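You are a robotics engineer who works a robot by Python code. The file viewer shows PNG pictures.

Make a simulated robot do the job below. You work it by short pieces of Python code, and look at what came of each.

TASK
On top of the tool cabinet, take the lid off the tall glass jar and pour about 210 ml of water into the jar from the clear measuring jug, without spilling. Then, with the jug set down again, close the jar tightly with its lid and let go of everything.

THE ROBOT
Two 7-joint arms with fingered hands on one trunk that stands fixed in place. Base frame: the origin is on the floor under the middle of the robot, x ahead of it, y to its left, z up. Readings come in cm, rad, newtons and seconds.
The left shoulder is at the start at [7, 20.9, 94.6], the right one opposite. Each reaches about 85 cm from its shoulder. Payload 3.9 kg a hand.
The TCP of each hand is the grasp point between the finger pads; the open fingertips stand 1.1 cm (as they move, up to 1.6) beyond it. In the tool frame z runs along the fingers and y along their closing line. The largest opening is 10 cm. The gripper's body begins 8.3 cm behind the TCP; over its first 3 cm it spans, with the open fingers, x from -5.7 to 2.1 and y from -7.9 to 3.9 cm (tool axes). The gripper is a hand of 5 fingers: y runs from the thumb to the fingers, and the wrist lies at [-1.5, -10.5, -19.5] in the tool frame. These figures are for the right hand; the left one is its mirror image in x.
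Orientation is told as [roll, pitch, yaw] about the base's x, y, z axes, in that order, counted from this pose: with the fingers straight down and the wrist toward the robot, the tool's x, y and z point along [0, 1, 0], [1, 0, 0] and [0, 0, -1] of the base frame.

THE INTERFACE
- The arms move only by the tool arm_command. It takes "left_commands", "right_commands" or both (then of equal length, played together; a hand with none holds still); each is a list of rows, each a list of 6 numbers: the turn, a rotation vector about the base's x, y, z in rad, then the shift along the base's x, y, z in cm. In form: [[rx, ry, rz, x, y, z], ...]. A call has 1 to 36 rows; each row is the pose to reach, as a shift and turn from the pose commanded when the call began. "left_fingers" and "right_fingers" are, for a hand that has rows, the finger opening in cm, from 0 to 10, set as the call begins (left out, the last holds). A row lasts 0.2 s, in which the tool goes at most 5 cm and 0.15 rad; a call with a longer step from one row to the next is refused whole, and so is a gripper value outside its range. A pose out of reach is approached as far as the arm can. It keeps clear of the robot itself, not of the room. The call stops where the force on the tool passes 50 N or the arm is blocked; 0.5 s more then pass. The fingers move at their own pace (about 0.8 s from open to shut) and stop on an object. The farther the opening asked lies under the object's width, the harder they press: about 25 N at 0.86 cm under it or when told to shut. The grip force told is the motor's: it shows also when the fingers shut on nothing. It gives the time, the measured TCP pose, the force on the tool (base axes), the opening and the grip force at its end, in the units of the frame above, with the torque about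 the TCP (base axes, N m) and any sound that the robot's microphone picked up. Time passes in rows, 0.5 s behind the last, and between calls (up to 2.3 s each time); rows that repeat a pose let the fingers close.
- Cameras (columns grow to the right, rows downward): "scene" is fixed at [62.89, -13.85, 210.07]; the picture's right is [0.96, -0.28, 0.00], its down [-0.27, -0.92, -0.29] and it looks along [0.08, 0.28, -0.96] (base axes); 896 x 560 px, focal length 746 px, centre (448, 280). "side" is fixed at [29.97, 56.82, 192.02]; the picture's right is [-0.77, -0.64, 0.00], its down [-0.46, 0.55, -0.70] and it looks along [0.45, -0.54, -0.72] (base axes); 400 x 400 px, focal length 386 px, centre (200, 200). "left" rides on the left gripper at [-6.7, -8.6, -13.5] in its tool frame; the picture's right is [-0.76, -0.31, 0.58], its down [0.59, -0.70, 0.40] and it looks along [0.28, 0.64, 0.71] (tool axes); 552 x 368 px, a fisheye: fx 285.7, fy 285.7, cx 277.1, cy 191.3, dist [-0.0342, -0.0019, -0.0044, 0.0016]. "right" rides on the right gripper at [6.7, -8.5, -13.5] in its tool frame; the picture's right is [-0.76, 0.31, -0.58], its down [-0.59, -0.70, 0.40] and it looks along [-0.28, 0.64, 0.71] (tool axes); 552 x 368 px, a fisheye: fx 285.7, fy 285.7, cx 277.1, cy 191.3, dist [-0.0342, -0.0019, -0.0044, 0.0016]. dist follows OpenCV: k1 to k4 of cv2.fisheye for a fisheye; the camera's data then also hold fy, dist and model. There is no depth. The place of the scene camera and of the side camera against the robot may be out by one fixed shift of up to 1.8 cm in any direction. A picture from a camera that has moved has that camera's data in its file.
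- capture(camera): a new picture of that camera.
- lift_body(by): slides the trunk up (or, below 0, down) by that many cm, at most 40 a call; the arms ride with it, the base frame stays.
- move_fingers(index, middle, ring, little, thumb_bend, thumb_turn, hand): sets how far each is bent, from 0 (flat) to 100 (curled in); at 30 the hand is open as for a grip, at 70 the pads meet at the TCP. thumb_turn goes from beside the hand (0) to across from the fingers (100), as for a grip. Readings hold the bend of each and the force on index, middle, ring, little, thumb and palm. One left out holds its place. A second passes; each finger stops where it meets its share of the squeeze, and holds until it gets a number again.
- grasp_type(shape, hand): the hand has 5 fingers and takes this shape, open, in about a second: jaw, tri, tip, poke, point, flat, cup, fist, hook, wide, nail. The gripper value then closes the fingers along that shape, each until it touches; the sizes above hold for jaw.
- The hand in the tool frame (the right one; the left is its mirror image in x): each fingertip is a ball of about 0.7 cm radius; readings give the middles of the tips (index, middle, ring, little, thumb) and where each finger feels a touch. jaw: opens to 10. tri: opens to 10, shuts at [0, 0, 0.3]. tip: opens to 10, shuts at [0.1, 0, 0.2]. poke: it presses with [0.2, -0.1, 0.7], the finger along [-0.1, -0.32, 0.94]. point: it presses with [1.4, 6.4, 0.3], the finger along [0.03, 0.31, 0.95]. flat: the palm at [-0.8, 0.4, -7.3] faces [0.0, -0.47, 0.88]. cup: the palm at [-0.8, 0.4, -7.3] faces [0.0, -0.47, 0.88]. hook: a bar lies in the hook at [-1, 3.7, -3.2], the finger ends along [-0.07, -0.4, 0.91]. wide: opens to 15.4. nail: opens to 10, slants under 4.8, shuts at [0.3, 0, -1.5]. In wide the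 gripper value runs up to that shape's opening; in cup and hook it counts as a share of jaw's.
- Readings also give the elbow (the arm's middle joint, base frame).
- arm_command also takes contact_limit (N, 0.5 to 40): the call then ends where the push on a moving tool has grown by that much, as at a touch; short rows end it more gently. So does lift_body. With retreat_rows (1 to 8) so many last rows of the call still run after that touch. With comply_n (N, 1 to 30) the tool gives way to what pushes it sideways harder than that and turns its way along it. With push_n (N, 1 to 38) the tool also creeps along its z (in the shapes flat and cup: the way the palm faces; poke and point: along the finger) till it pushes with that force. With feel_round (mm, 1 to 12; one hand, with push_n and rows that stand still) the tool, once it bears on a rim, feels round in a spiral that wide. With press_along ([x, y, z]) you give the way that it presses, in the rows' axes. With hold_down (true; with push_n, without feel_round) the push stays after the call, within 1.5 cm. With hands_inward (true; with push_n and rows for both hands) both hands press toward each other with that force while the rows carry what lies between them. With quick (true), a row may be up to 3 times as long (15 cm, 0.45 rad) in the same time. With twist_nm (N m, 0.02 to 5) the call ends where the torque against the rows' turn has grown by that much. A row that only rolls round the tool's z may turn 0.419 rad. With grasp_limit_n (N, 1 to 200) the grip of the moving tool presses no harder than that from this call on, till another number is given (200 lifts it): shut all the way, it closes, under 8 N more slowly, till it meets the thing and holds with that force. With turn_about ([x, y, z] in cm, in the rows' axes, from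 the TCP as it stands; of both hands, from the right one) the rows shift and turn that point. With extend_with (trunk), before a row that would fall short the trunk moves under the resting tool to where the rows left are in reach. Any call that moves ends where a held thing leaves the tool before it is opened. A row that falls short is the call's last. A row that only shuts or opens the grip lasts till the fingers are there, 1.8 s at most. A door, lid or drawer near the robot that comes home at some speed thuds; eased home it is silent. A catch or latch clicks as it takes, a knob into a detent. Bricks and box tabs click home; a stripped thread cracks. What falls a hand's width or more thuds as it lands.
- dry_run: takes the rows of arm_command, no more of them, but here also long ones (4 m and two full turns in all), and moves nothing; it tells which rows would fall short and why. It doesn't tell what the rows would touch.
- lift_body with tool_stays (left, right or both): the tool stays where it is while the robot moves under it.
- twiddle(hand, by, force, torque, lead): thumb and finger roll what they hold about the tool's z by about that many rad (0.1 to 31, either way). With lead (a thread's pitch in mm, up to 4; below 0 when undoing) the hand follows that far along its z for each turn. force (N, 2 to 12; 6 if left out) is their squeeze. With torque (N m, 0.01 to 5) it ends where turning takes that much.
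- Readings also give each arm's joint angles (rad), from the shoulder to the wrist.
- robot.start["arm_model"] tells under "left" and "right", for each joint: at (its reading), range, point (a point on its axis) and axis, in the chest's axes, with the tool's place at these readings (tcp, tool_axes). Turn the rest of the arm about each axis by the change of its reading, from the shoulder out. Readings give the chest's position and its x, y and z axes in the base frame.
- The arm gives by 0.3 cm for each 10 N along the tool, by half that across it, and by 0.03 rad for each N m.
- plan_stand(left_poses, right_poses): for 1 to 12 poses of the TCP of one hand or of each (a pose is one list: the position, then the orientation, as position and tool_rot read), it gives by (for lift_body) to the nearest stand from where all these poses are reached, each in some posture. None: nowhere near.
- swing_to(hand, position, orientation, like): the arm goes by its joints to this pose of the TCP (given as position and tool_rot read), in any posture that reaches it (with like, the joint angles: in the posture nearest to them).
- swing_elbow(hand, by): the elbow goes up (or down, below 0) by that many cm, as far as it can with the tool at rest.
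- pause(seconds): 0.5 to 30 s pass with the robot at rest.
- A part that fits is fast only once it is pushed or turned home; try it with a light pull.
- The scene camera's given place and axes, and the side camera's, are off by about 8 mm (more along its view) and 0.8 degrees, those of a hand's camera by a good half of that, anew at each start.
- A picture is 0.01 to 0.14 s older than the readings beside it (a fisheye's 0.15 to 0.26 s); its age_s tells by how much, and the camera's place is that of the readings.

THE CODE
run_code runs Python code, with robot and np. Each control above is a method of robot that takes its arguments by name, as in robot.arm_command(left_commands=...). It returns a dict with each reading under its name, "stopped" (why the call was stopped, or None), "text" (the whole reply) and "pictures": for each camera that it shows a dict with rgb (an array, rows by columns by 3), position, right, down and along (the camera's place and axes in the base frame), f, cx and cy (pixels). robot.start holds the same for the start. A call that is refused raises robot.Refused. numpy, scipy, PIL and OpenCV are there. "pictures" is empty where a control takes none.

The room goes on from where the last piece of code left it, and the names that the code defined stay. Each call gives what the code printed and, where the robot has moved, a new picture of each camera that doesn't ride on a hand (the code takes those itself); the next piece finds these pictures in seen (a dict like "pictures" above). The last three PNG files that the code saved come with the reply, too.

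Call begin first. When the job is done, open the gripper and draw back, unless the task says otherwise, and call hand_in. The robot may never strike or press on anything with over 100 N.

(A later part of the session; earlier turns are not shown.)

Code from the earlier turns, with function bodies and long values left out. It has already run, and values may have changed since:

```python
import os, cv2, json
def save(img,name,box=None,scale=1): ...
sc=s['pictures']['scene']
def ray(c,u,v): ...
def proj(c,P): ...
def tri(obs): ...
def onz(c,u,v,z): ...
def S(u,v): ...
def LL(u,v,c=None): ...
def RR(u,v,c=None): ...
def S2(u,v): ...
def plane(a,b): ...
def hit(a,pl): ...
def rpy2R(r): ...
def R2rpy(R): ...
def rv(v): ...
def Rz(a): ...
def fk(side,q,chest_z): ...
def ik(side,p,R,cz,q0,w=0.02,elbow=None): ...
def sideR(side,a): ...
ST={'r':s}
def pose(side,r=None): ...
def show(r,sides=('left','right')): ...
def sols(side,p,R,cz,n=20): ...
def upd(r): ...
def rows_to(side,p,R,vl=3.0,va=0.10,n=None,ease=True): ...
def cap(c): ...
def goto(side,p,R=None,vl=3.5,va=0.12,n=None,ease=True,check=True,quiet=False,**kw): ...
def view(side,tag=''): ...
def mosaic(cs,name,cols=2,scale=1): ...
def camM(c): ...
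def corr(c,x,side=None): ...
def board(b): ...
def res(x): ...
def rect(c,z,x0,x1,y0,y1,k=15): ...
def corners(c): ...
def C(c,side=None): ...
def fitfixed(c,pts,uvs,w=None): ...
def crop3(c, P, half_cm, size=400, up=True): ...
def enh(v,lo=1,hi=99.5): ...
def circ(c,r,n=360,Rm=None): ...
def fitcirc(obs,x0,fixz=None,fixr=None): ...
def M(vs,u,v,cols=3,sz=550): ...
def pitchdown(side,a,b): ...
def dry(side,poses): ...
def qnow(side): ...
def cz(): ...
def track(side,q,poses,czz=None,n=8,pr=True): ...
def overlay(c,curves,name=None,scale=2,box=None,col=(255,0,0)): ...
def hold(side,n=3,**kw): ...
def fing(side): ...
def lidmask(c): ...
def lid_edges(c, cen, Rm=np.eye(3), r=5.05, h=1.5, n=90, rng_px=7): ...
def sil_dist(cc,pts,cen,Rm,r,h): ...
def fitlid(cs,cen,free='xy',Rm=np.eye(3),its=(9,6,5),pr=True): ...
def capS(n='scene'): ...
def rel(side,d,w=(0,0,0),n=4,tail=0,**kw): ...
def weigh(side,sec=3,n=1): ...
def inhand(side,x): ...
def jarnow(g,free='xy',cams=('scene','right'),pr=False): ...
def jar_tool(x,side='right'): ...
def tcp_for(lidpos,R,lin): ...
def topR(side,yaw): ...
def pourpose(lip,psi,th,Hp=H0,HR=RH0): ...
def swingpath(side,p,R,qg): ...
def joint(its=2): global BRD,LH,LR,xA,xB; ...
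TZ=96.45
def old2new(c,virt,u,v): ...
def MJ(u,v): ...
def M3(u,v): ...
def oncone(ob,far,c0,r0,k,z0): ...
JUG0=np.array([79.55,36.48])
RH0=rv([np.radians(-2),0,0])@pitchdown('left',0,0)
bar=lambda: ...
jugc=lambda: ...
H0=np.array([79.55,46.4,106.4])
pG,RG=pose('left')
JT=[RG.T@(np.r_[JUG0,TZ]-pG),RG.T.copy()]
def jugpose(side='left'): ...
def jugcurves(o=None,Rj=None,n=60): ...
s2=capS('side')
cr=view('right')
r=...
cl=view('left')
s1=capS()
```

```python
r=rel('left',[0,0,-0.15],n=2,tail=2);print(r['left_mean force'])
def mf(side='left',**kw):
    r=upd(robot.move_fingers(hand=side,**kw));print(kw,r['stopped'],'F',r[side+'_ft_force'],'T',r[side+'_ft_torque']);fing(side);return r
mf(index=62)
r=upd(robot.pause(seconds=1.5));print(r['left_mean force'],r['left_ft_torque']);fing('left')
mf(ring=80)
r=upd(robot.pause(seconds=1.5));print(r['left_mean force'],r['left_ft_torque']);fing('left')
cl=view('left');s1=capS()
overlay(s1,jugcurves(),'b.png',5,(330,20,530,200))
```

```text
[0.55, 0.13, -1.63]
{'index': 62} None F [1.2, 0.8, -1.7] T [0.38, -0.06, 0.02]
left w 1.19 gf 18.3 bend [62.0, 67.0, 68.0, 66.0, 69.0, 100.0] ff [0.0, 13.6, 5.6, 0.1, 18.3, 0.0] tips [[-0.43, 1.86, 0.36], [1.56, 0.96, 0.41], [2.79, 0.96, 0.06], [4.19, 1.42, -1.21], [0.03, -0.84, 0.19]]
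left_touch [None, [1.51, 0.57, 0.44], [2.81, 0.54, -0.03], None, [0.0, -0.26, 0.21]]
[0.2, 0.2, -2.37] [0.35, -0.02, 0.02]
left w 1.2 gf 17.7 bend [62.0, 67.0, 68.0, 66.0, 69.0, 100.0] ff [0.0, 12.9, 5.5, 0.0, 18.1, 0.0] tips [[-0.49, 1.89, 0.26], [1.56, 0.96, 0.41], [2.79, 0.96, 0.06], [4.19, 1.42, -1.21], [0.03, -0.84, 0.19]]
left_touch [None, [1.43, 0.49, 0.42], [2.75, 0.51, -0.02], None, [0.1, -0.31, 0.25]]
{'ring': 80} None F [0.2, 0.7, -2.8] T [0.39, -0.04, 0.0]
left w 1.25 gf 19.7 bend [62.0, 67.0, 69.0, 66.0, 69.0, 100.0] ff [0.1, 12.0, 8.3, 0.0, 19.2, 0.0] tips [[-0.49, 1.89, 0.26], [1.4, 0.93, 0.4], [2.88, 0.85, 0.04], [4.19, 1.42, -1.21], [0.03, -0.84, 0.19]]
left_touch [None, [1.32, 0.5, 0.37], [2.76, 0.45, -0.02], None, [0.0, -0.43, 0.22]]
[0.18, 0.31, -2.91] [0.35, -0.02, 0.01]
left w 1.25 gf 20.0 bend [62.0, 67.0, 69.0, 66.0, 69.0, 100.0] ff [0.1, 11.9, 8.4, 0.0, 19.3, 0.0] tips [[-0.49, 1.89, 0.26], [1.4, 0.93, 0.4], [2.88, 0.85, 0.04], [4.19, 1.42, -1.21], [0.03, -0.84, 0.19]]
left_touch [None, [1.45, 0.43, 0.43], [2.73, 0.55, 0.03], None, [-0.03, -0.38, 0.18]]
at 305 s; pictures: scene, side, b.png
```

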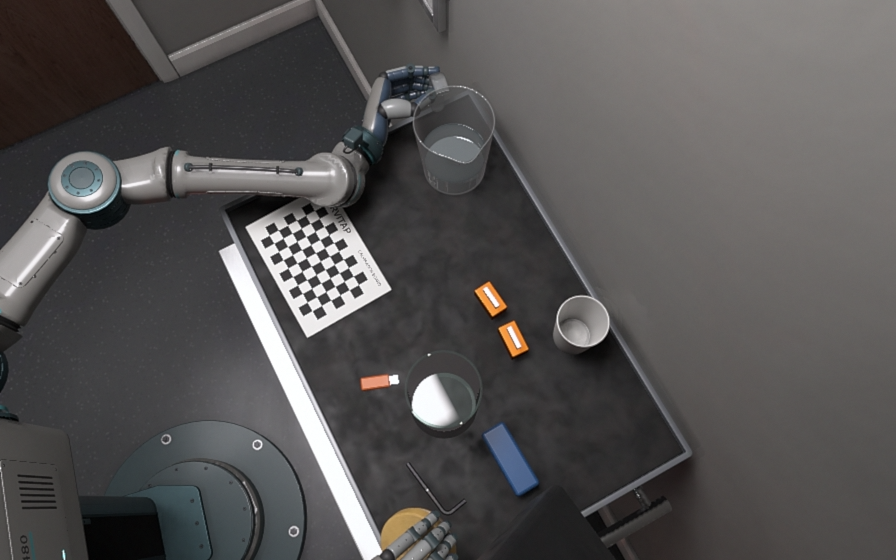

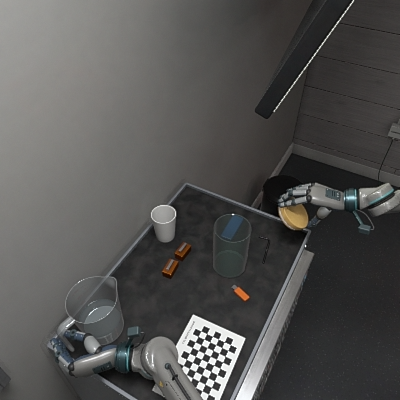

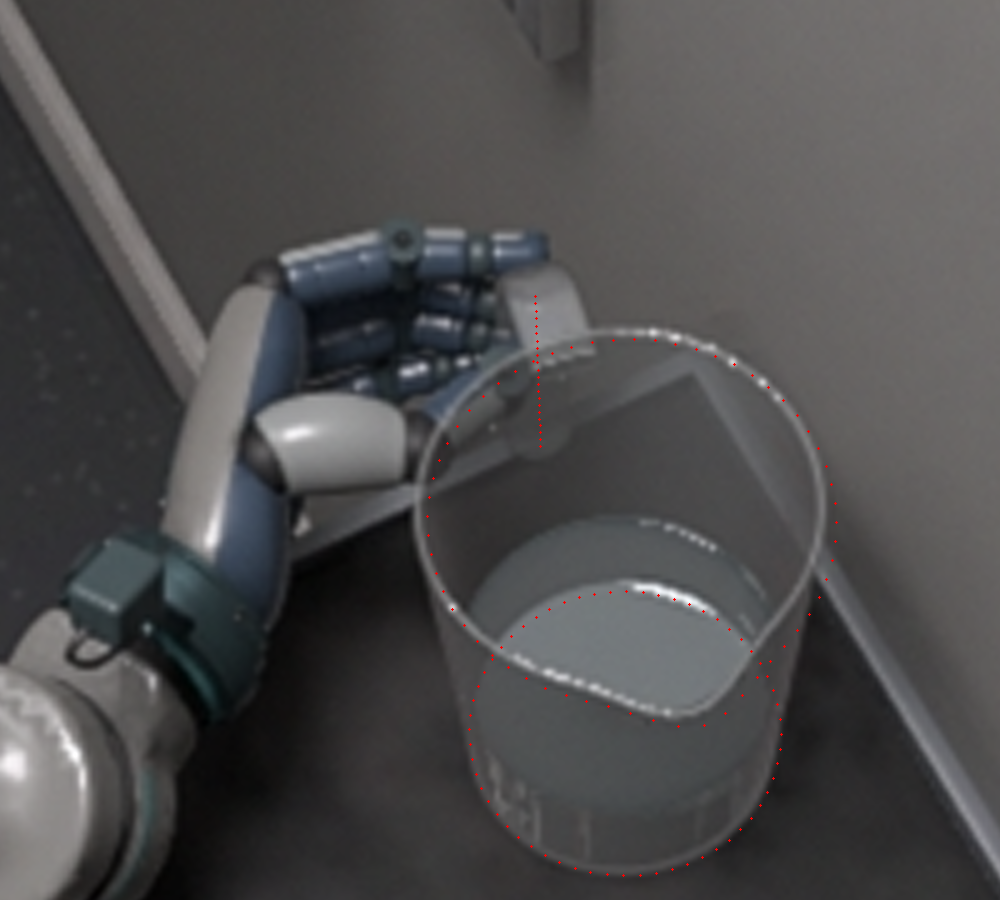

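```python
mf(index=66)
mf(thumb_bend=78)
r=upd(robot.pause(seconds=1));print(r['left_mean force'],r['left_ft_torque']);fing('left')
for i in range(5):
    r=rel('left',[0,0,0.35],n=2,tail=3)
    print(r['time_s'],r['stopped'],r['left_position'],r['left_mean force'],r['left_ft_torque'],r['left_finger forces'],r['left_bend'])
fing('left')
cl=view('left');s1=capS();s2=capS('side');cr=view('right')
overlay(cl,jugcurves(),'a.png',2)
overlay(s1,jugcurves(),'b.png',5,(330,20,530,200))
mosaic([overlay(s2,jugcurves(),None,6,(40,260,140,360)),overlay(cr,jugcurves(),None,6,(60,10,160,110))],'c.png')
```

```text
{'index': 66} None F [0.7, -1.8, -4.2] T [0.36, -0.03, -0.01]
left w 0.65 gf 19.3 bend [67.0, 67.0, 69.0, 66.0, 69.0, 100.0] ff [0.2, 10.1, 8.7, 0.0, 19.1, 0.0] tips [[-0.57, 1.3, 0.31], [1.37, 0.96, 0.39], [2.7, 0.89, -0.01], [4.19, 1.42, -1.21], [-0.11, -0.78, 0.22]]
left_touch [None, [1.36, 0.51, 0.38], [2.7, 0.53, 0.01], None, [0.04, -0.42, 0.14]]
{'thumb_bend': 78} None F [-0.5, 0.0, -2.0] T [0.3, -0.02, -0.02]
left w 0.79 gf 14.4 bend [67.0, 69.0, 70.0, 66.0, 68.0, 100.0] ff [0.0, 7.6, 7.2, 0.1, 14.3, 0.0] tips [[-0.67, 1.17, 0.26], [1.31, 0.77, 0.51], [2.82, 0.84, 0.02], [4.19, 1.42, -1.21], [0.02, -0.96, 0.26]]
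left_touch [None, [1.23, 0.32, 0.26], [2.81, 0.44, 0.04], None, [0.02, -0.43, 0.15]]
[-0.46, 0.08, -1.48] [0.32, -0.01, -0.02]
left w 0.79 gf 14.6 bend [67.0, 69.0, 70.0, 66.0, 68.0, 100.0] ff [0.0, 7.8, 7.3, 0.1, 14.2, 0.1] tips [[-0.67, 1.17, 0.26], [1.31, 0.77, 0.51], [2.82, 0.84, 0.02], [4.19, 1.42, -1.21], [0.02, -0.96, 0.26]]
left_touch [None, [1.33, 0.36, 0.3], [2.79, 0.44, -0.06], None, [0.03, -0.5, 0.2]]
309.7 None [79.62, 46.44, 106.51] [-0.11, -0.53, -3.98] [0.31, -0.03, 0.02] [0.0, 7.2, 7.9, 0.0, 14.8, 0.0] [67.0, 69.0, 70.0, 66.0, 68.0, 100.0]
310.8 None [79.54, 46.23, 106.9] [0.03, -0.06, -4.17] [0.38, 0.0, 0.0] [0.0, 7.1, 8.3, 0.0, 15.2, 0.1] [67.0, 69.0, 70.0, 66.0, 68.0, 100.0]
312.1 None [79.49, 46.29, 107.27] [-0.01, -0.11, -4.4] [0.34, 0.06, -0.01] [0.1, 7.0, 8.5, 0.0, 15.6, 0.0] [67.0, 69.0, 69.0, 66.0, 68.0, 100.0]
313.4 None [79.67, 46.27, 107.62] [-0.08, 0.2, -4.17] [0.36, 0.04, 0.02] [0.0, 7.0, 8.9, 0.0, 16.0, 0.1] [67.0, 69.0, 69.0, 66.0, 67.0, 100.0]
314.5 None [79.68, 46.16, 107.87] [-0.15, -0.16, -4.26] [0.39, 0.01, 0.0] [0.0, 6.9, 9.1, 0.0, 16.3, 0.0] [67.0, 69.0, 69.0, 66.0, 67.0, 100.0]
left w 1.05 gf 16.2 bend [67.0, 69.0, 69.0, 66.0, 67.0, 100.0] ff [0.0, 6.9, 9.1, 0.0, 16.3, 0.0] tips [[-0.67, 1.17, 0.26], [1.31, 0.77, 0.51], [2.78, 0.88, -0.03], [4.19, 1.42, -1.21], [0.07, -1.2, 0.34]]
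left_touch [None, [1.29, 0.29, 0.4], [2.84, 0.47, 0.04], None, [0.13, -0.85, 0.18]]
at 316 s; pictures: scene, side, a.png, b.png, c.png
```

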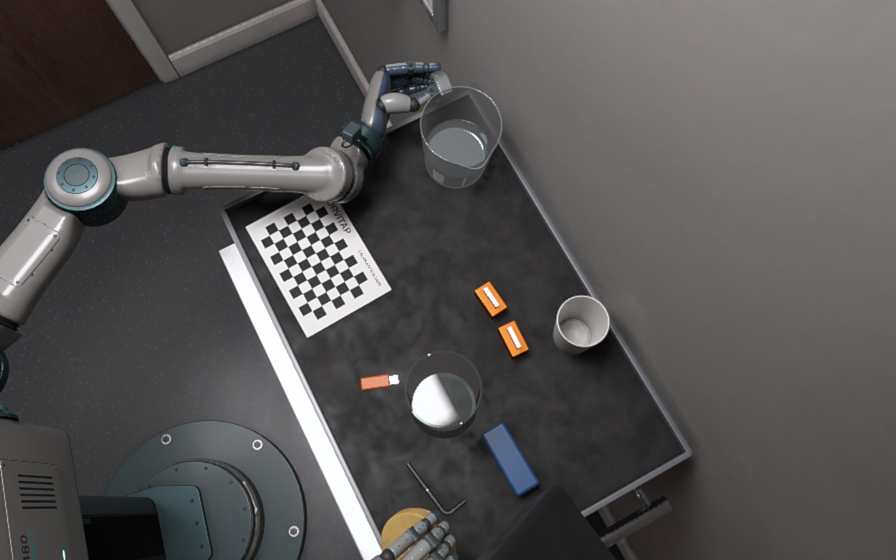

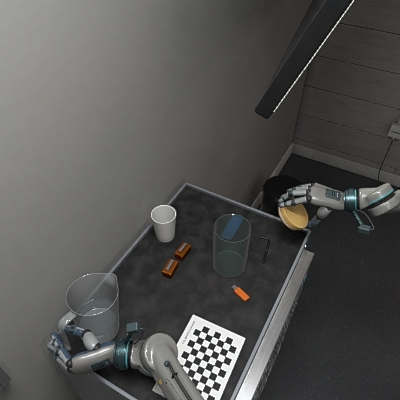

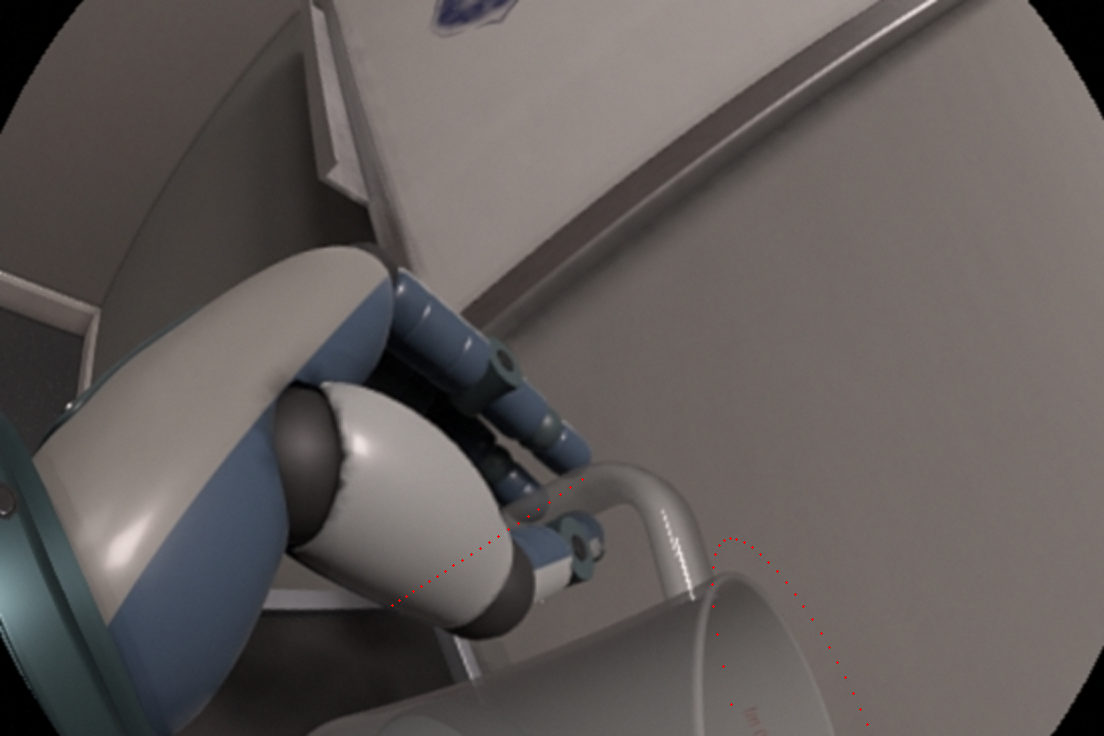

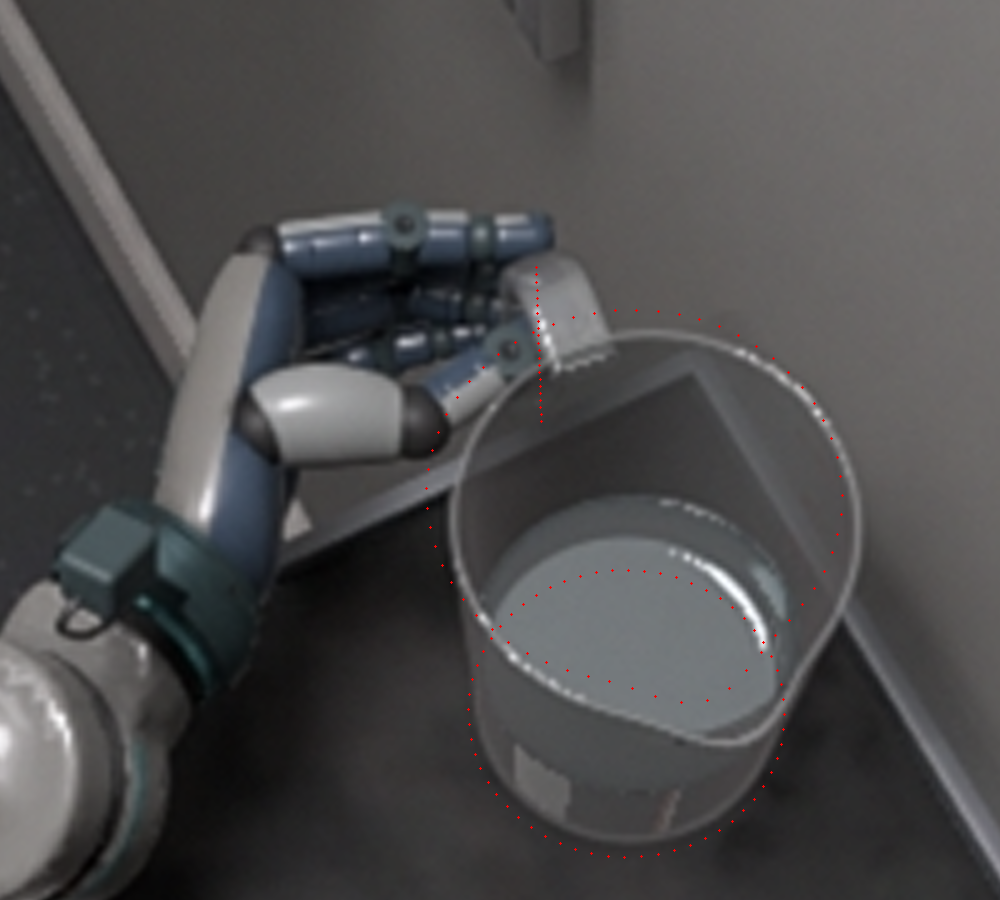

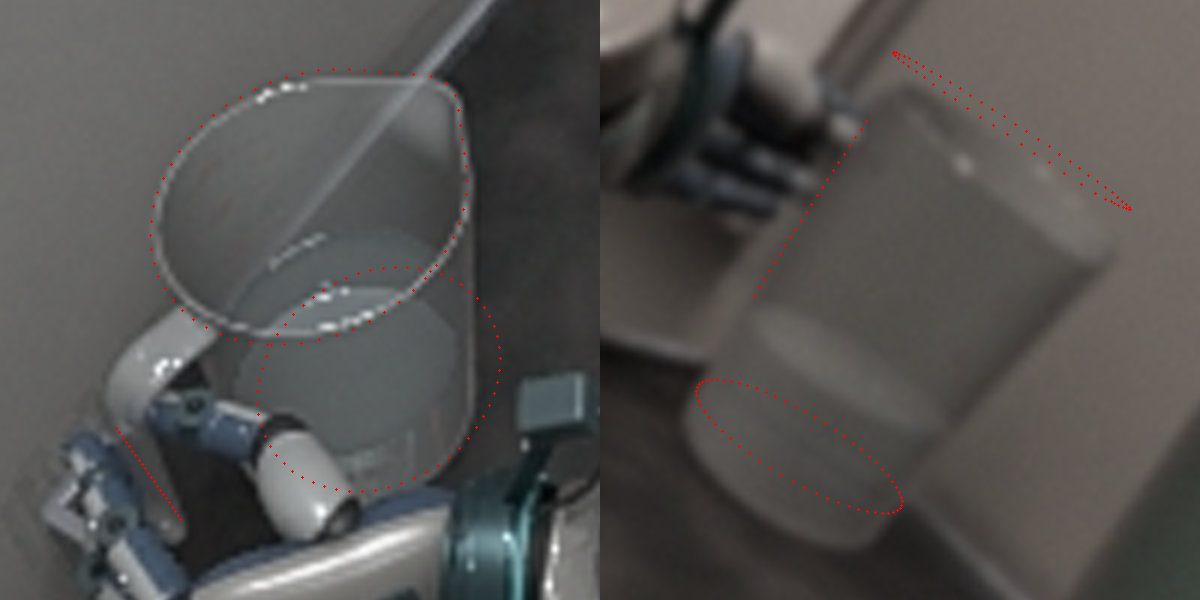

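```python
for i in range(3):
    r=rel('left',[0,0,-0.58],n=3,tail=2)
    print(r['time_s'],r['stopped'],r['left_position'],r['left_mean force'],r['left_ft_torque'],r['left_finger forces'])
r=hold('left',4,left_fingers=1.0,grasp_limit_n=6);fing('left')
r=hold('left',4,left_fingers=2.5);fing('left');print(r['left_mean force'])
r=rel('left',[-6,0.2,0],n=12,contact_limit=3);show(r,('left',))
goto('left',[62,38,110],pitchdown('left',0,0))
s1=capS();overlay(s1,bar()+jugc(),'a.png',5,(330,20,530,200))
def handtop(c,xoff=0,z0=-16,z1=4,y0=-10,y1=10,k=25,side='left',extra=None):
    p,R=pose(side)
    xs=np.arange(z0,z1,1/k);ys=np.arange(y1,y0,-1/k);X,Y=np.meshgrid(xs,ys);P=p+xoff*R[:,0]+X.reshape(-1,1)*R[:,2]+Y.reshape(-1,1)*R[:,1]
    uv=proj(C(c),P).astype(np.float32).reshape(*X.shape,2);im=cv2.remap(np.asarray(c['rgb']).astype(np.uint8),uv[...,0],uv[...,1],cv2.INTER_CUBIC).copy()
    im=np.clip(im*1.3,0,255).astype(np.uint8)
    for g in range(z0,z1,2): cv2.line(im,((g-z0)*k,0),((g-z0)*k,im.shape[0]),(0,160,0) if g else (255,0,0),1)
    for g in range(y0,y1,2): cv2.line(im,(0,(y1-g)*k),(im.shape[1],(y1-g)*k),(0,160,0) if g else (255,0,0),1)
    for t in ST['r'][side+'_fingertips']: cv2.circle(im,(int((t[2]-z0)*k),int((y1-t[1])*k)),4,(255,255,0),-1)
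    return im
# look straight along the fingers' row from the scene camera
p=np.array([60,22,114.]);o=C(sc)['position'];dv=p-o;dv/=np.linalg.norm(dv);zz=np.array([1.,0,0]);zz-=dv*(zz@dv);zz/=np.linalg.norm(zz)
Rv=np.stack([dv,np.cross(zz,dv),zz],1)
goto('left',p+3*zz,Rv)
r=upd(robot.grasp_type(shape='hook',hand='left'));TH=[]
for w in (10,8,6,4,2,0):
    r=hold('left',5,left_fingers=w);fing('left');TH.append(handtop(capS(),-0.6))
mosaic(TH,'b.png',cols=3)
```

```text
316.8 None [79.66, 46.24, 107.36] [-0.25, 0.39, -3.38] [0.31, 0.0, 0.05] [0.0, 7.1, 7.1, 0.0, 13.8, 0.0]
317.9 None [79.71, 46.25, 106.9] [-0.1, 0.33, -3.05] [0.32, 0.0, -0.02] [0.1, 7.3, 6.6, 0.0, 13.3, 0.0]
319.0 None [79.56, 46.19, 106.44] [0.18, 0.69, -1.23] [0.28, 0.0, -0.03] [0.1, 7.5, 6.5, 0.0, 13.0, 0.0]
left w 1.0 gf 0.1 bend [70.0, 69.0, 69.0, 69.0, 66.0, 100.0] ff [1.4, 0.6, 0.3, 0.0, 1.6, 0.1] tips [[-0.61, 0.79, 0.14], [1.29, 0.93, 0.28], [2.82, 0.87, -0.06], [4.17, 1.25, -1.16], [-0.07, -1.3, 0.32]]
left_touch [[-0.64, 0.38, 0.12], [1.36, 0.24, 0.26], [2.83, 0.31, 0.05], None, [-0.17, -0.69, 0.17]]
left w 2.29 gf 0.1 bend [58.0, 59.0, 60.0, 61.0, 60.0, 100.0] ff [0.0, 0.0, 0.0, 0.1, 0.1, 0.0] tips [[-0.59, 1.86, 0.48], [1.11, 2.0, 0.33], [2.83, 1.97, -0.04], [4.2, 2.17, -1.06], [-0.01, -2.13, 0.25]]
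[0.04, -0.05, 0.14]
L t 325.4 p [73.59, 46.4, 106.33] rot [-1.567, 0.039, 1.572] F [0.4, 0.2, 0.2] T [0.03, 0.03, -0.01] w 2.29 gf 0.0 ff [0.0, 0.0, 0.0, 0.1, 0.0, 0.0] q [1.541, 1.114, 1.405, 1.494, -0.421, 1.215, -0.094] el [22.12, 45.5, 111.78]
L t 327.3 p [62.06, 37.94, 109.86] rot [-1.572, 0.0, 1.574] F [-0.4, -0.1, 0.5] T [-0.02, -0.04, 0.0] w 2.29 gf 0.1 ff [0.0, 0.0, 0.0, 0.0, 0.0, 0.0] q [1.602, 1.34, 1.403, 2.098, -0.597, 1.693, -0.389] el [16.5, 48.19, 112.73]
L t 329.3 p [62.94, 22.01, 113.95] rot [-1.542, -0.37, 1.572] F [0.4, -0.9, -0.6] T [0.03, 0.0, -0.03] w 2.28 gf 0.0 ff [0.1, 0.1, 0.1, 0.0, 0.0, 0.0] q [1.728, 0.895, 1.314, 2.059, -0.955, 2.255, -1.002] el [26.98, 41.84, 114.6]
left w 3.99 gf 0.0 bend [48.0, 41.0, 46.0, 58.0, 73.0, 14.0] ff [0.0, 0.1, 0.1, 0.0, 0.0, 0.0] tips [[-0.82, 4.04, -0.89], [1.06, 4.45, -0.27], [2.8, 3.85, -0.81], [4.82, 2.99, -2.3], [-4.86, 4.85, -3.97]]
left w 3.23 gf 0.0 bend [62.0, 53.0, 59.0, 69.0, 73.0, 13.0] ff [0.0, 0.0, 0.0, 0.1, 0.0, 0.1] tips [[-0.82, 2.8, -1.07], [1.04, 3.16, -0.42], [2.83, 2.53, -1.08], [4.7, 1.89, -2.51], [-4.86, 4.85, -3.97]]
left w 2.45 gf 0.1 bend [73.0, 68.0, 71.0, 75.0, 73.0, 13.0] ff [0.0, 0.0, 0.0, 0.0, 0.0, 0.0] tips [[-0.71, 1.68, -1.53], [0.94, 2.04, -0.98], [2.8, 1.55, -1.55], [4.48, 1.03, -2.78], [-4.71, 4.93, -3.96]]
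left w 1.62 gf 0.0 bend [79.0, 76.0, 77.0, 81.0, 72.0, 14.0] ff [0.0, 0.0, 0.0, 0.0, 0.0, 0.1] tips [[-0.72, 0.82, -2.24], [0.95, 0.85, -1.65], [2.64, 0.5, -2.21], [4.2, 0.24, -3.43], [-4.82, 4.69, -3.89]]
left w 1.0 gf 5.8 bend [87.0, 84.0, 84.0, 82.0, 77.0, 13.0] ff [0.0, 0.0, 0.0, 0.1, 0.1, 0.0] tips [[-0.69, -0.04, -3.05], [0.99, -0.14, -2.66], [2.65, -0.35, -3.03], [4.37, 0.02, -3.5], [-3.92, 5.14, -4.06]]
left w 0.52 gf 6.0 bend [94.0, 96.0, 90.0, 83.0, 77.0, 13.0] ff [0.0, 0.0, 0.0, 0.1, 0.1, 0.0] tips [[-0.68, -0.6, -3.98], [0.95, -1.11, -4.1], [2.63, -0.69, -4.0], [4.32, 0.02, -3.63], [-3.92, 5.14, -4.06]]
at 349 s; pictures: scene, side, a.png, b.png
```

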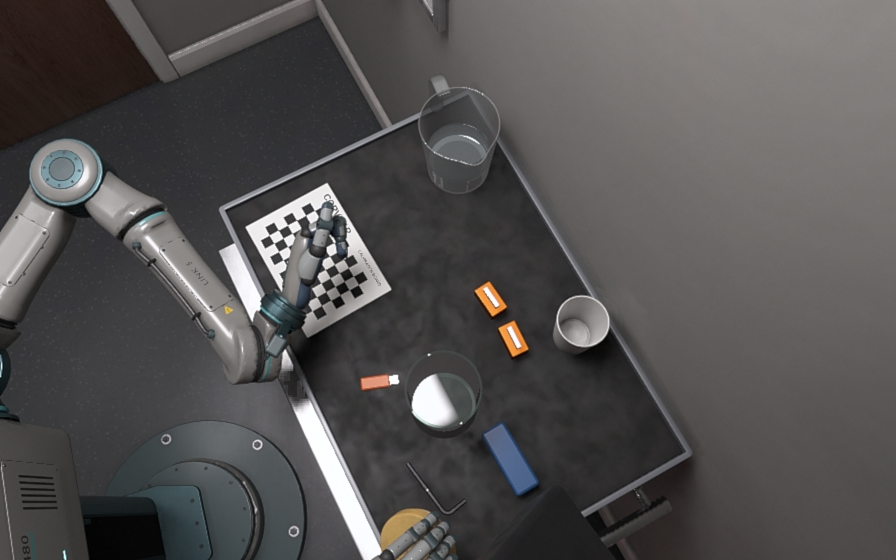

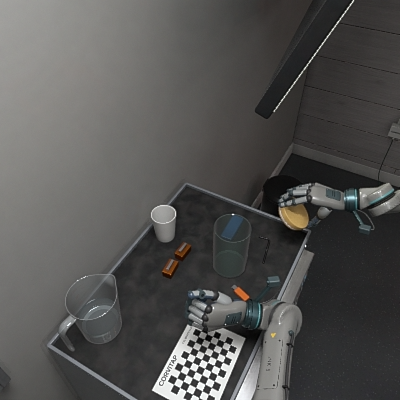

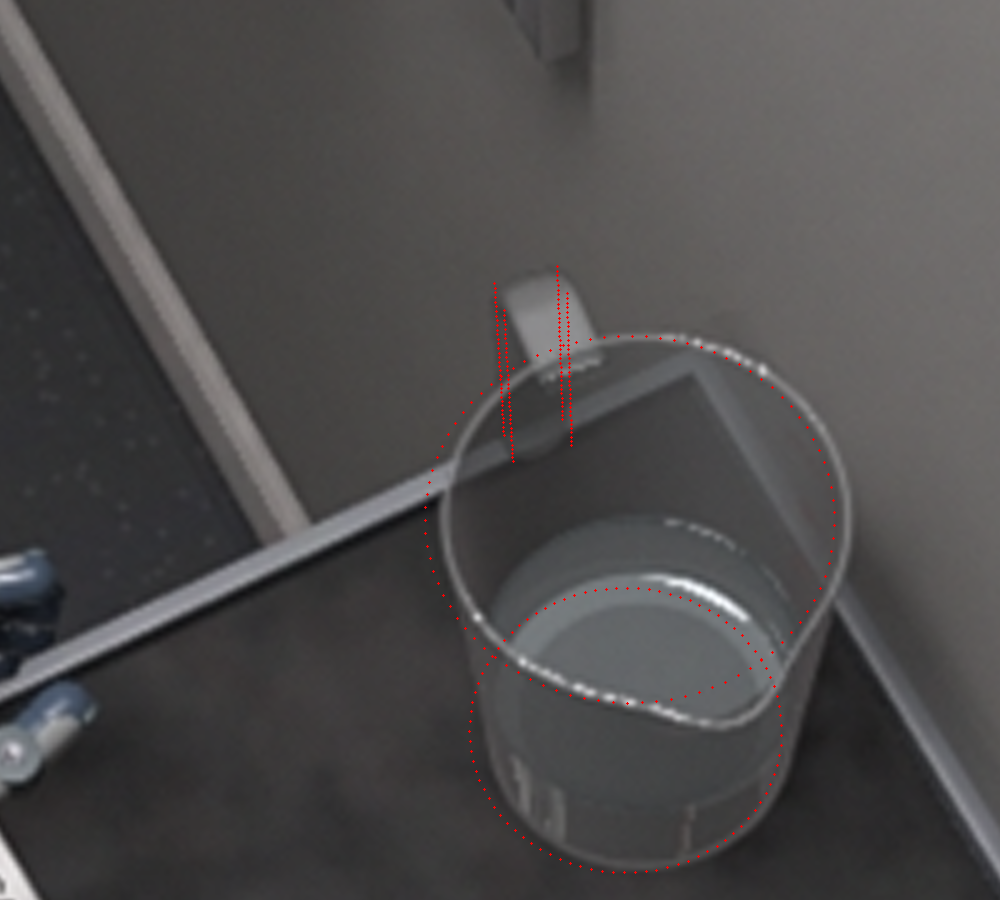

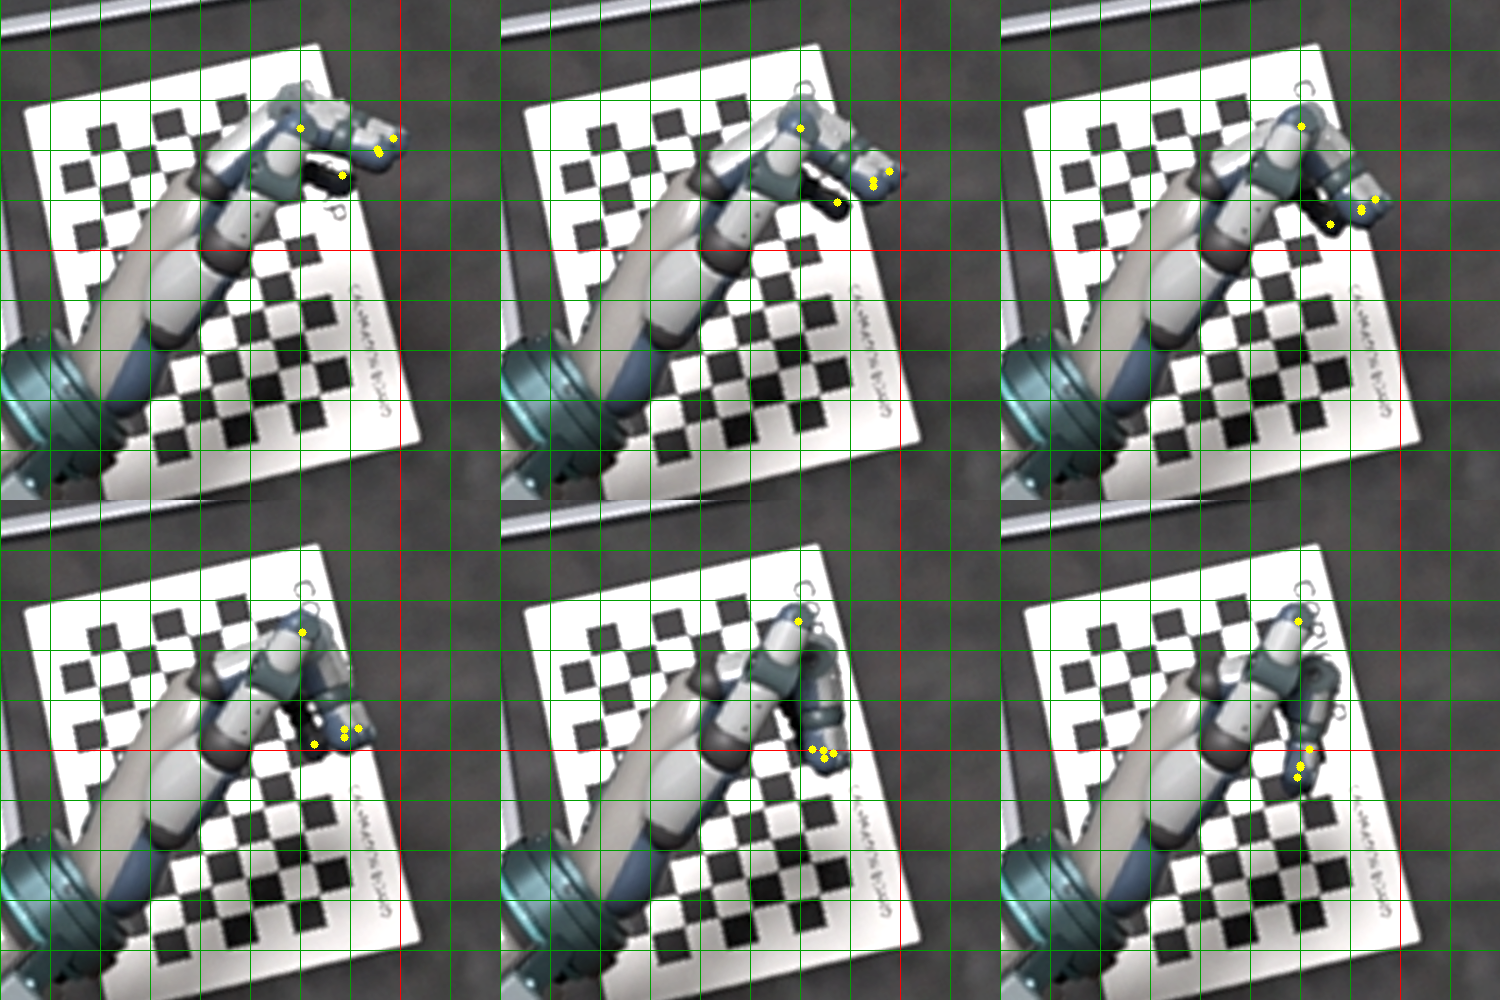

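```python
r=upd(robot.grasp_type(shape='wide',hand='left'))
RB=pitchdown('left',-3,4);zb=RB[:,2]
goto('left',[64,36,108],pitchdown('left',-3,8),left_fingers=13.6)
goto('left',[69,37,105.6],RB)
cl=view('left');s1=capS();s2=capS('side');cr=view('right')
def jug_at(cen,yaw): return jugcurves(np.r_[cen,TZ],Rz(yaw))
cur=jug_at([80.03,36.4],3)
overlay(cl,cur,'a.png',2);overlay(s1,cur,'b.png',5,(330,40,530,220))
save(enh(crop3(cl,[80,38,103.5],11,1000))['rgb'],'c.png');WREF=cl
```

```text
L t 351.6 p [63.97, 36.2, 107.94] rot [-1.435, 0.005, 1.514] F [-0.4, 0.8, -0.1] T [0.01, -0.05, 0.01] w 13.61 gf 0.0 ff [0.0, 0.1, 0.0, 0.1, 0.0, 0.1] q [1.635, 1.297, 1.41, 2.059, -0.417, 1.607, -0.483] el [17.65, 47.94, 112.52]
L t 352.7 p [68.98, 36.73, 105.66] rot [-1.499, -0.003, 1.522] F [-0.2, -0.4, 0.5] T [-0.01, 0.04, -0.01] w 13.61 gf 0.0 ff [0.0, 0.1, 0.1, 0.1, 0.0, 0.0] q [1.569, 1.154, 1.393, 1.833, -0.482, 1.518, -0.326] el [21.41, 45.95, 111.42]
at 354 s; pictures: scene, side, a.png, b.png, c.png
```

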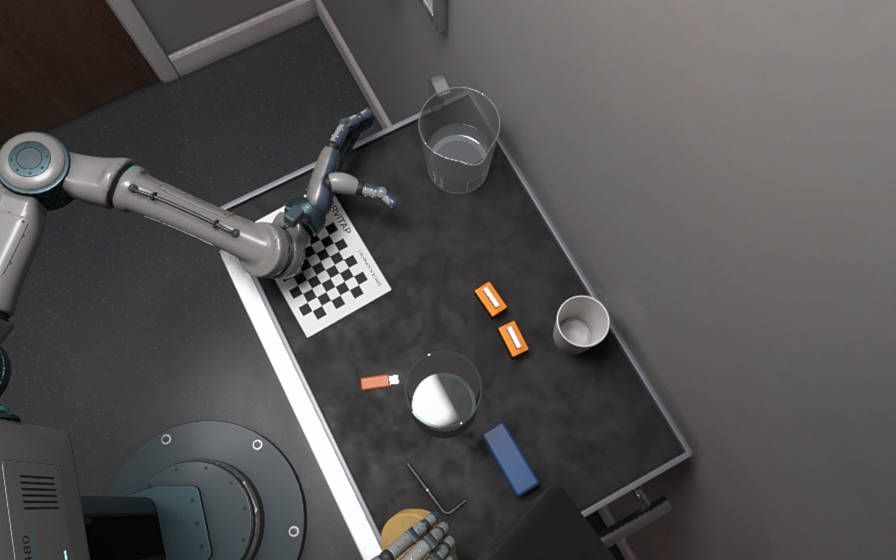

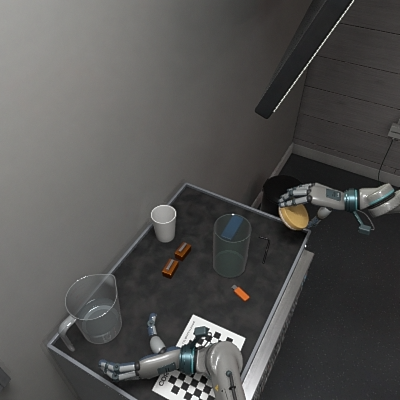

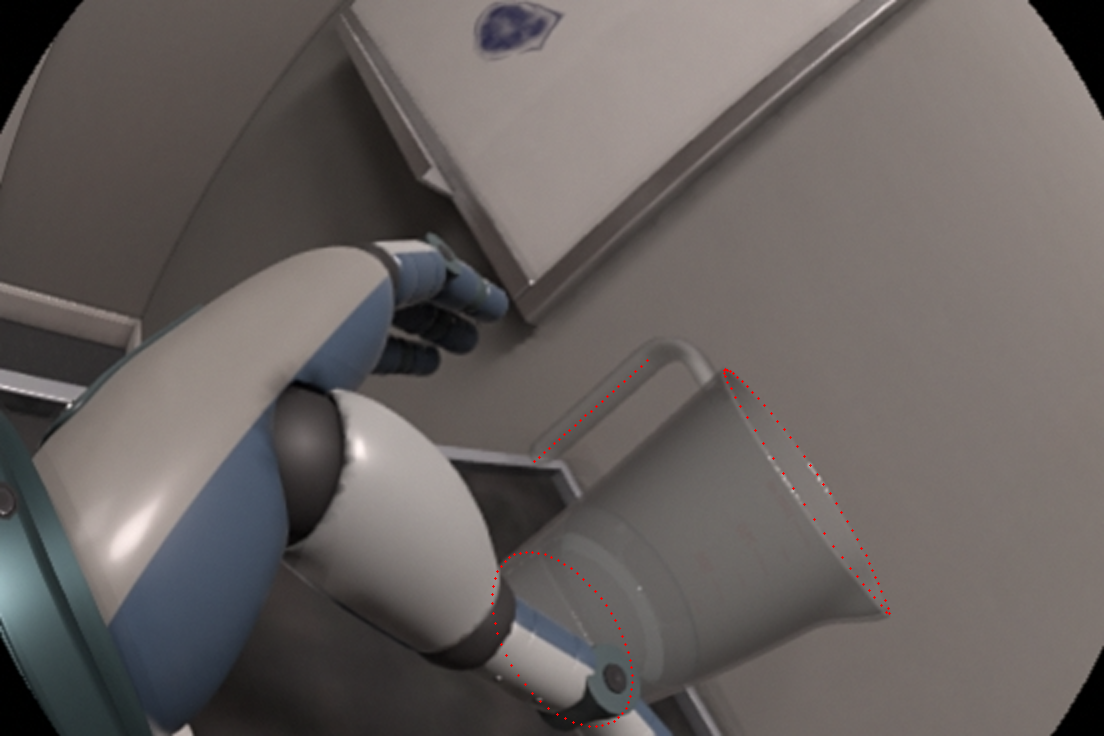

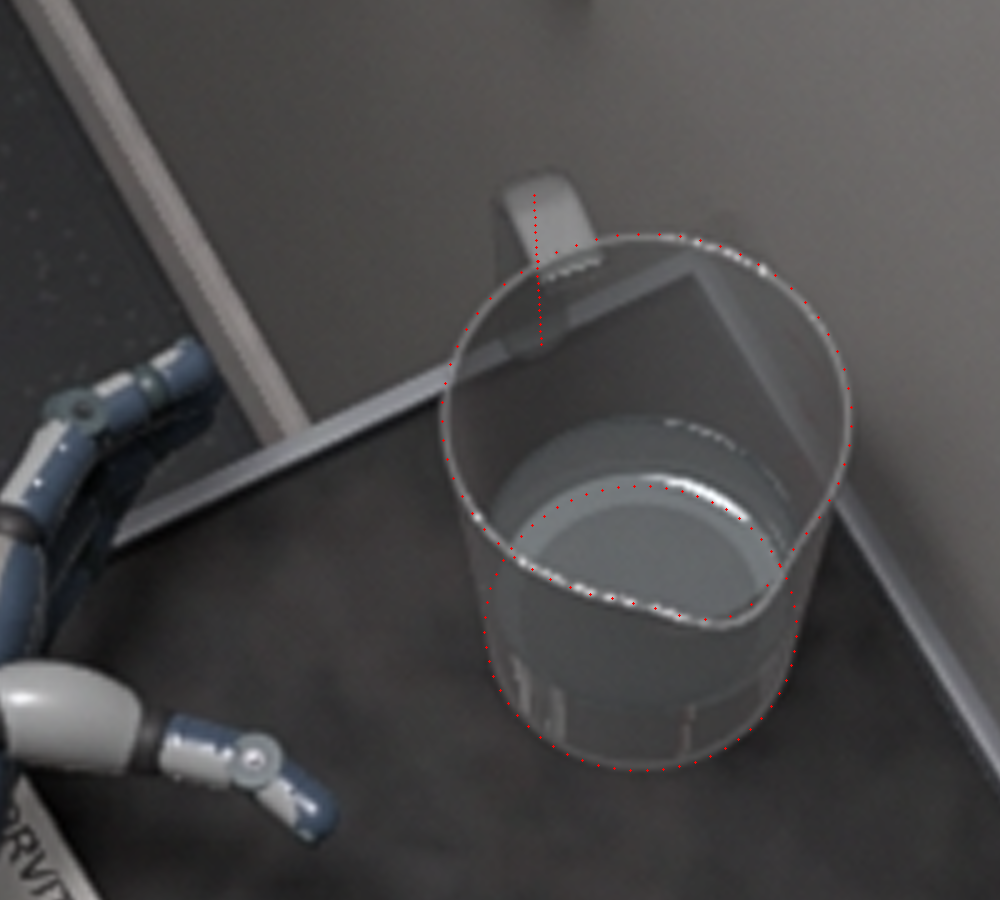

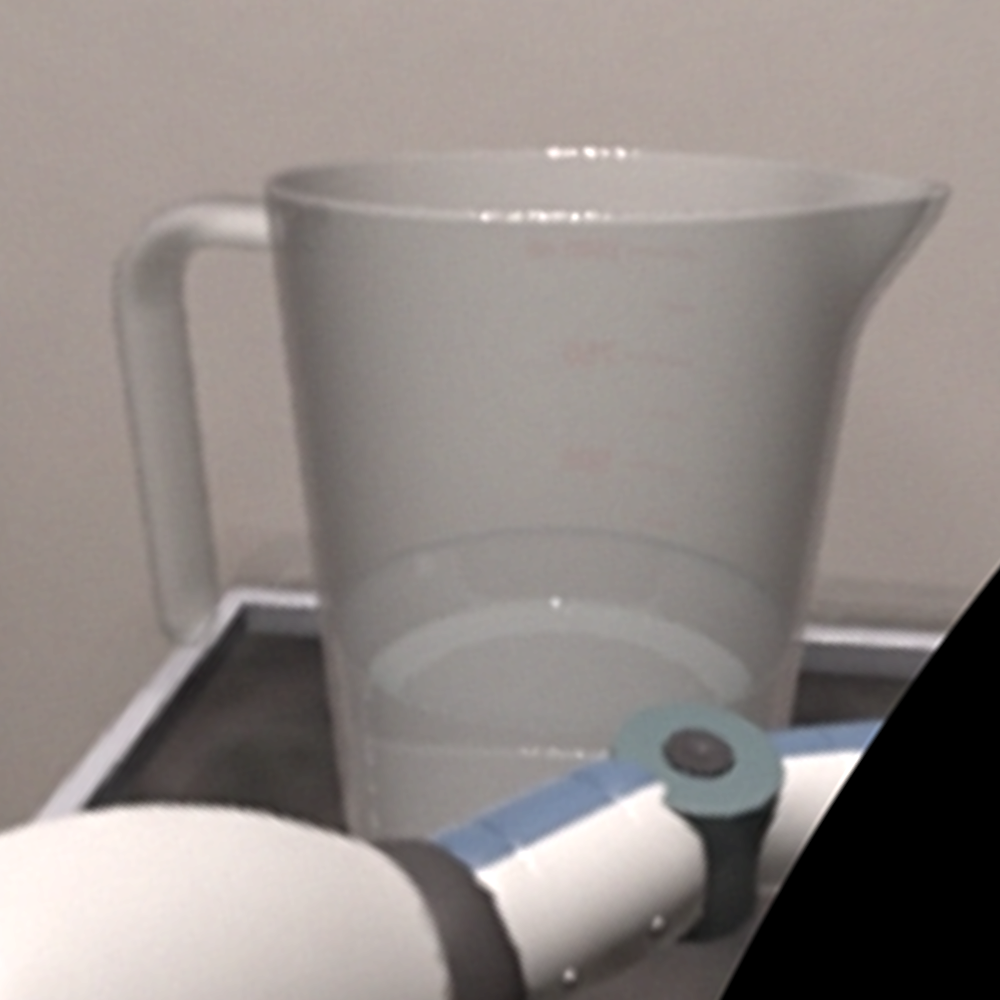

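```python
JUG1=np.array([80.03,36.4]);YAW1=3.5
RB=pitchdown('left',0,3);zb=RB[:,2]
pb=np.r_[JUG1,104.7]-0.7*zb
goto('left',pb-5*zb,RB,vl=1.5,quiet=True)
r=goto('left',pb,RB,vl=0.6,contact_limit=2.5);fing('left')
if not r['stopped']:
    for w in (12.6,12.0,11.5):
        r=hold('left',3,left_fingers=w,grasp_limit_n=10);fing('left')
    r=hold('left',5,left_fingers=0,grasp_limit_n=10);fing('left');print(r['left_mean force'])
cl=view('left');s1=capS()
cur=jug_at(JUG1,YAW1)
overlay(cl,cur,'a.png',2);overlay(s1,cur,'b.png',5,(330,40,530,220))
```

```text
L t 358.4 p [79.5, 36.34, 104.89] rot [-1.522, 0.003, 1.572] F [0.0, -0.7, 0.3] T [0.01, 0.01, -0.05] w 13.61 gf 0.0 ff [0.1, 0.0, 0.0, 0.0, 0.1, 0.0] q [1.534, 0.784, 1.401, 1.288, -0.394, 1.358, -0.218] el [29.43, 39.14, 110.77]
left w 13.61 gf 0.0 bend [19.0, 19.0, 18.0, 7.0, 0.0, 100.0] ff [0.1, 0.0, 0.0, 0.0, 0.1, 0.0] tips [[-0.6, 7.46, -1.15], [1.08, 7.49, -0.77], [2.64, 7.52, -1.07], [4.49, 6.84, -3.38], [-0.03, -7.57, -0.74]]
left w 12.52 gf 0.0 bend [22.0, 23.0, 21.0, 14.0, 0.0, 100.0] ff [0.1, 0.1, 0.0, 0.0, 0.1, 0.0] tips [[-0.65, 6.88, -0.77], [1.04, 7.0, -0.36], [2.66, 7.12, -0.86], [4.42, 6.5, -2.82], [-0.01, -7.06, -0.32]]
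left w 12.03 gf 0.0 bend [24.0, 25.0, 24.0, 17.0, 0.0, 100.0] ff [0.1, 0.0, 0.1, 0.1, 0.0, 0.1] tips [[-0.51, 6.6, -0.65], [1.11, 6.75, -0.25], [2.65, 6.74, -0.54], [4.42, 6.31, -2.76], [-0.02, -6.9, -0.31]]
left w 11.3 gf 1.4 bend [26.0, 27.0, 28.0, 29.0, 7.0, 99.0] ff [2.5, 0.0, 1.3, 0.0, 3.0, 0.0] tips [[-0.7, 6.29, -0.41], [1.13, 6.27, -0.16], [2.64, 6.13, -0.16], [4.42, 5.49, -2.2], [-0.1, -6.45, 0.0]]
left_touch [[-0.67, 5.2, -1.7], None, [2.82, 4.93, -1.54], None, [-0.01, -5.79, 0.29]]
left w 11.1 gf 9.7 bend [26.0, 27.0, 28.0, 30.0, 11.0, 99.0] ff [7.7, 1.3, 0.4, 0.0, 8.7, 0.0] tips [[-0.56, 6.24, -0.44], [1.13, 6.23, 0.0], [2.64, 6.13, -0.16], [4.36, 5.34, -2.11], [-0.04, -6.17, -0.02]]
left_touch [[-0.74, 5.08, -1.68], [1.1, 5.7, 0.22], [2.73, 4.99, -1.45], None, [0.01, -5.64, 0.29]]
[-1.13, -0.13, -0.08]
at 365 s; pictures: scene, side, a.png, b.png
```

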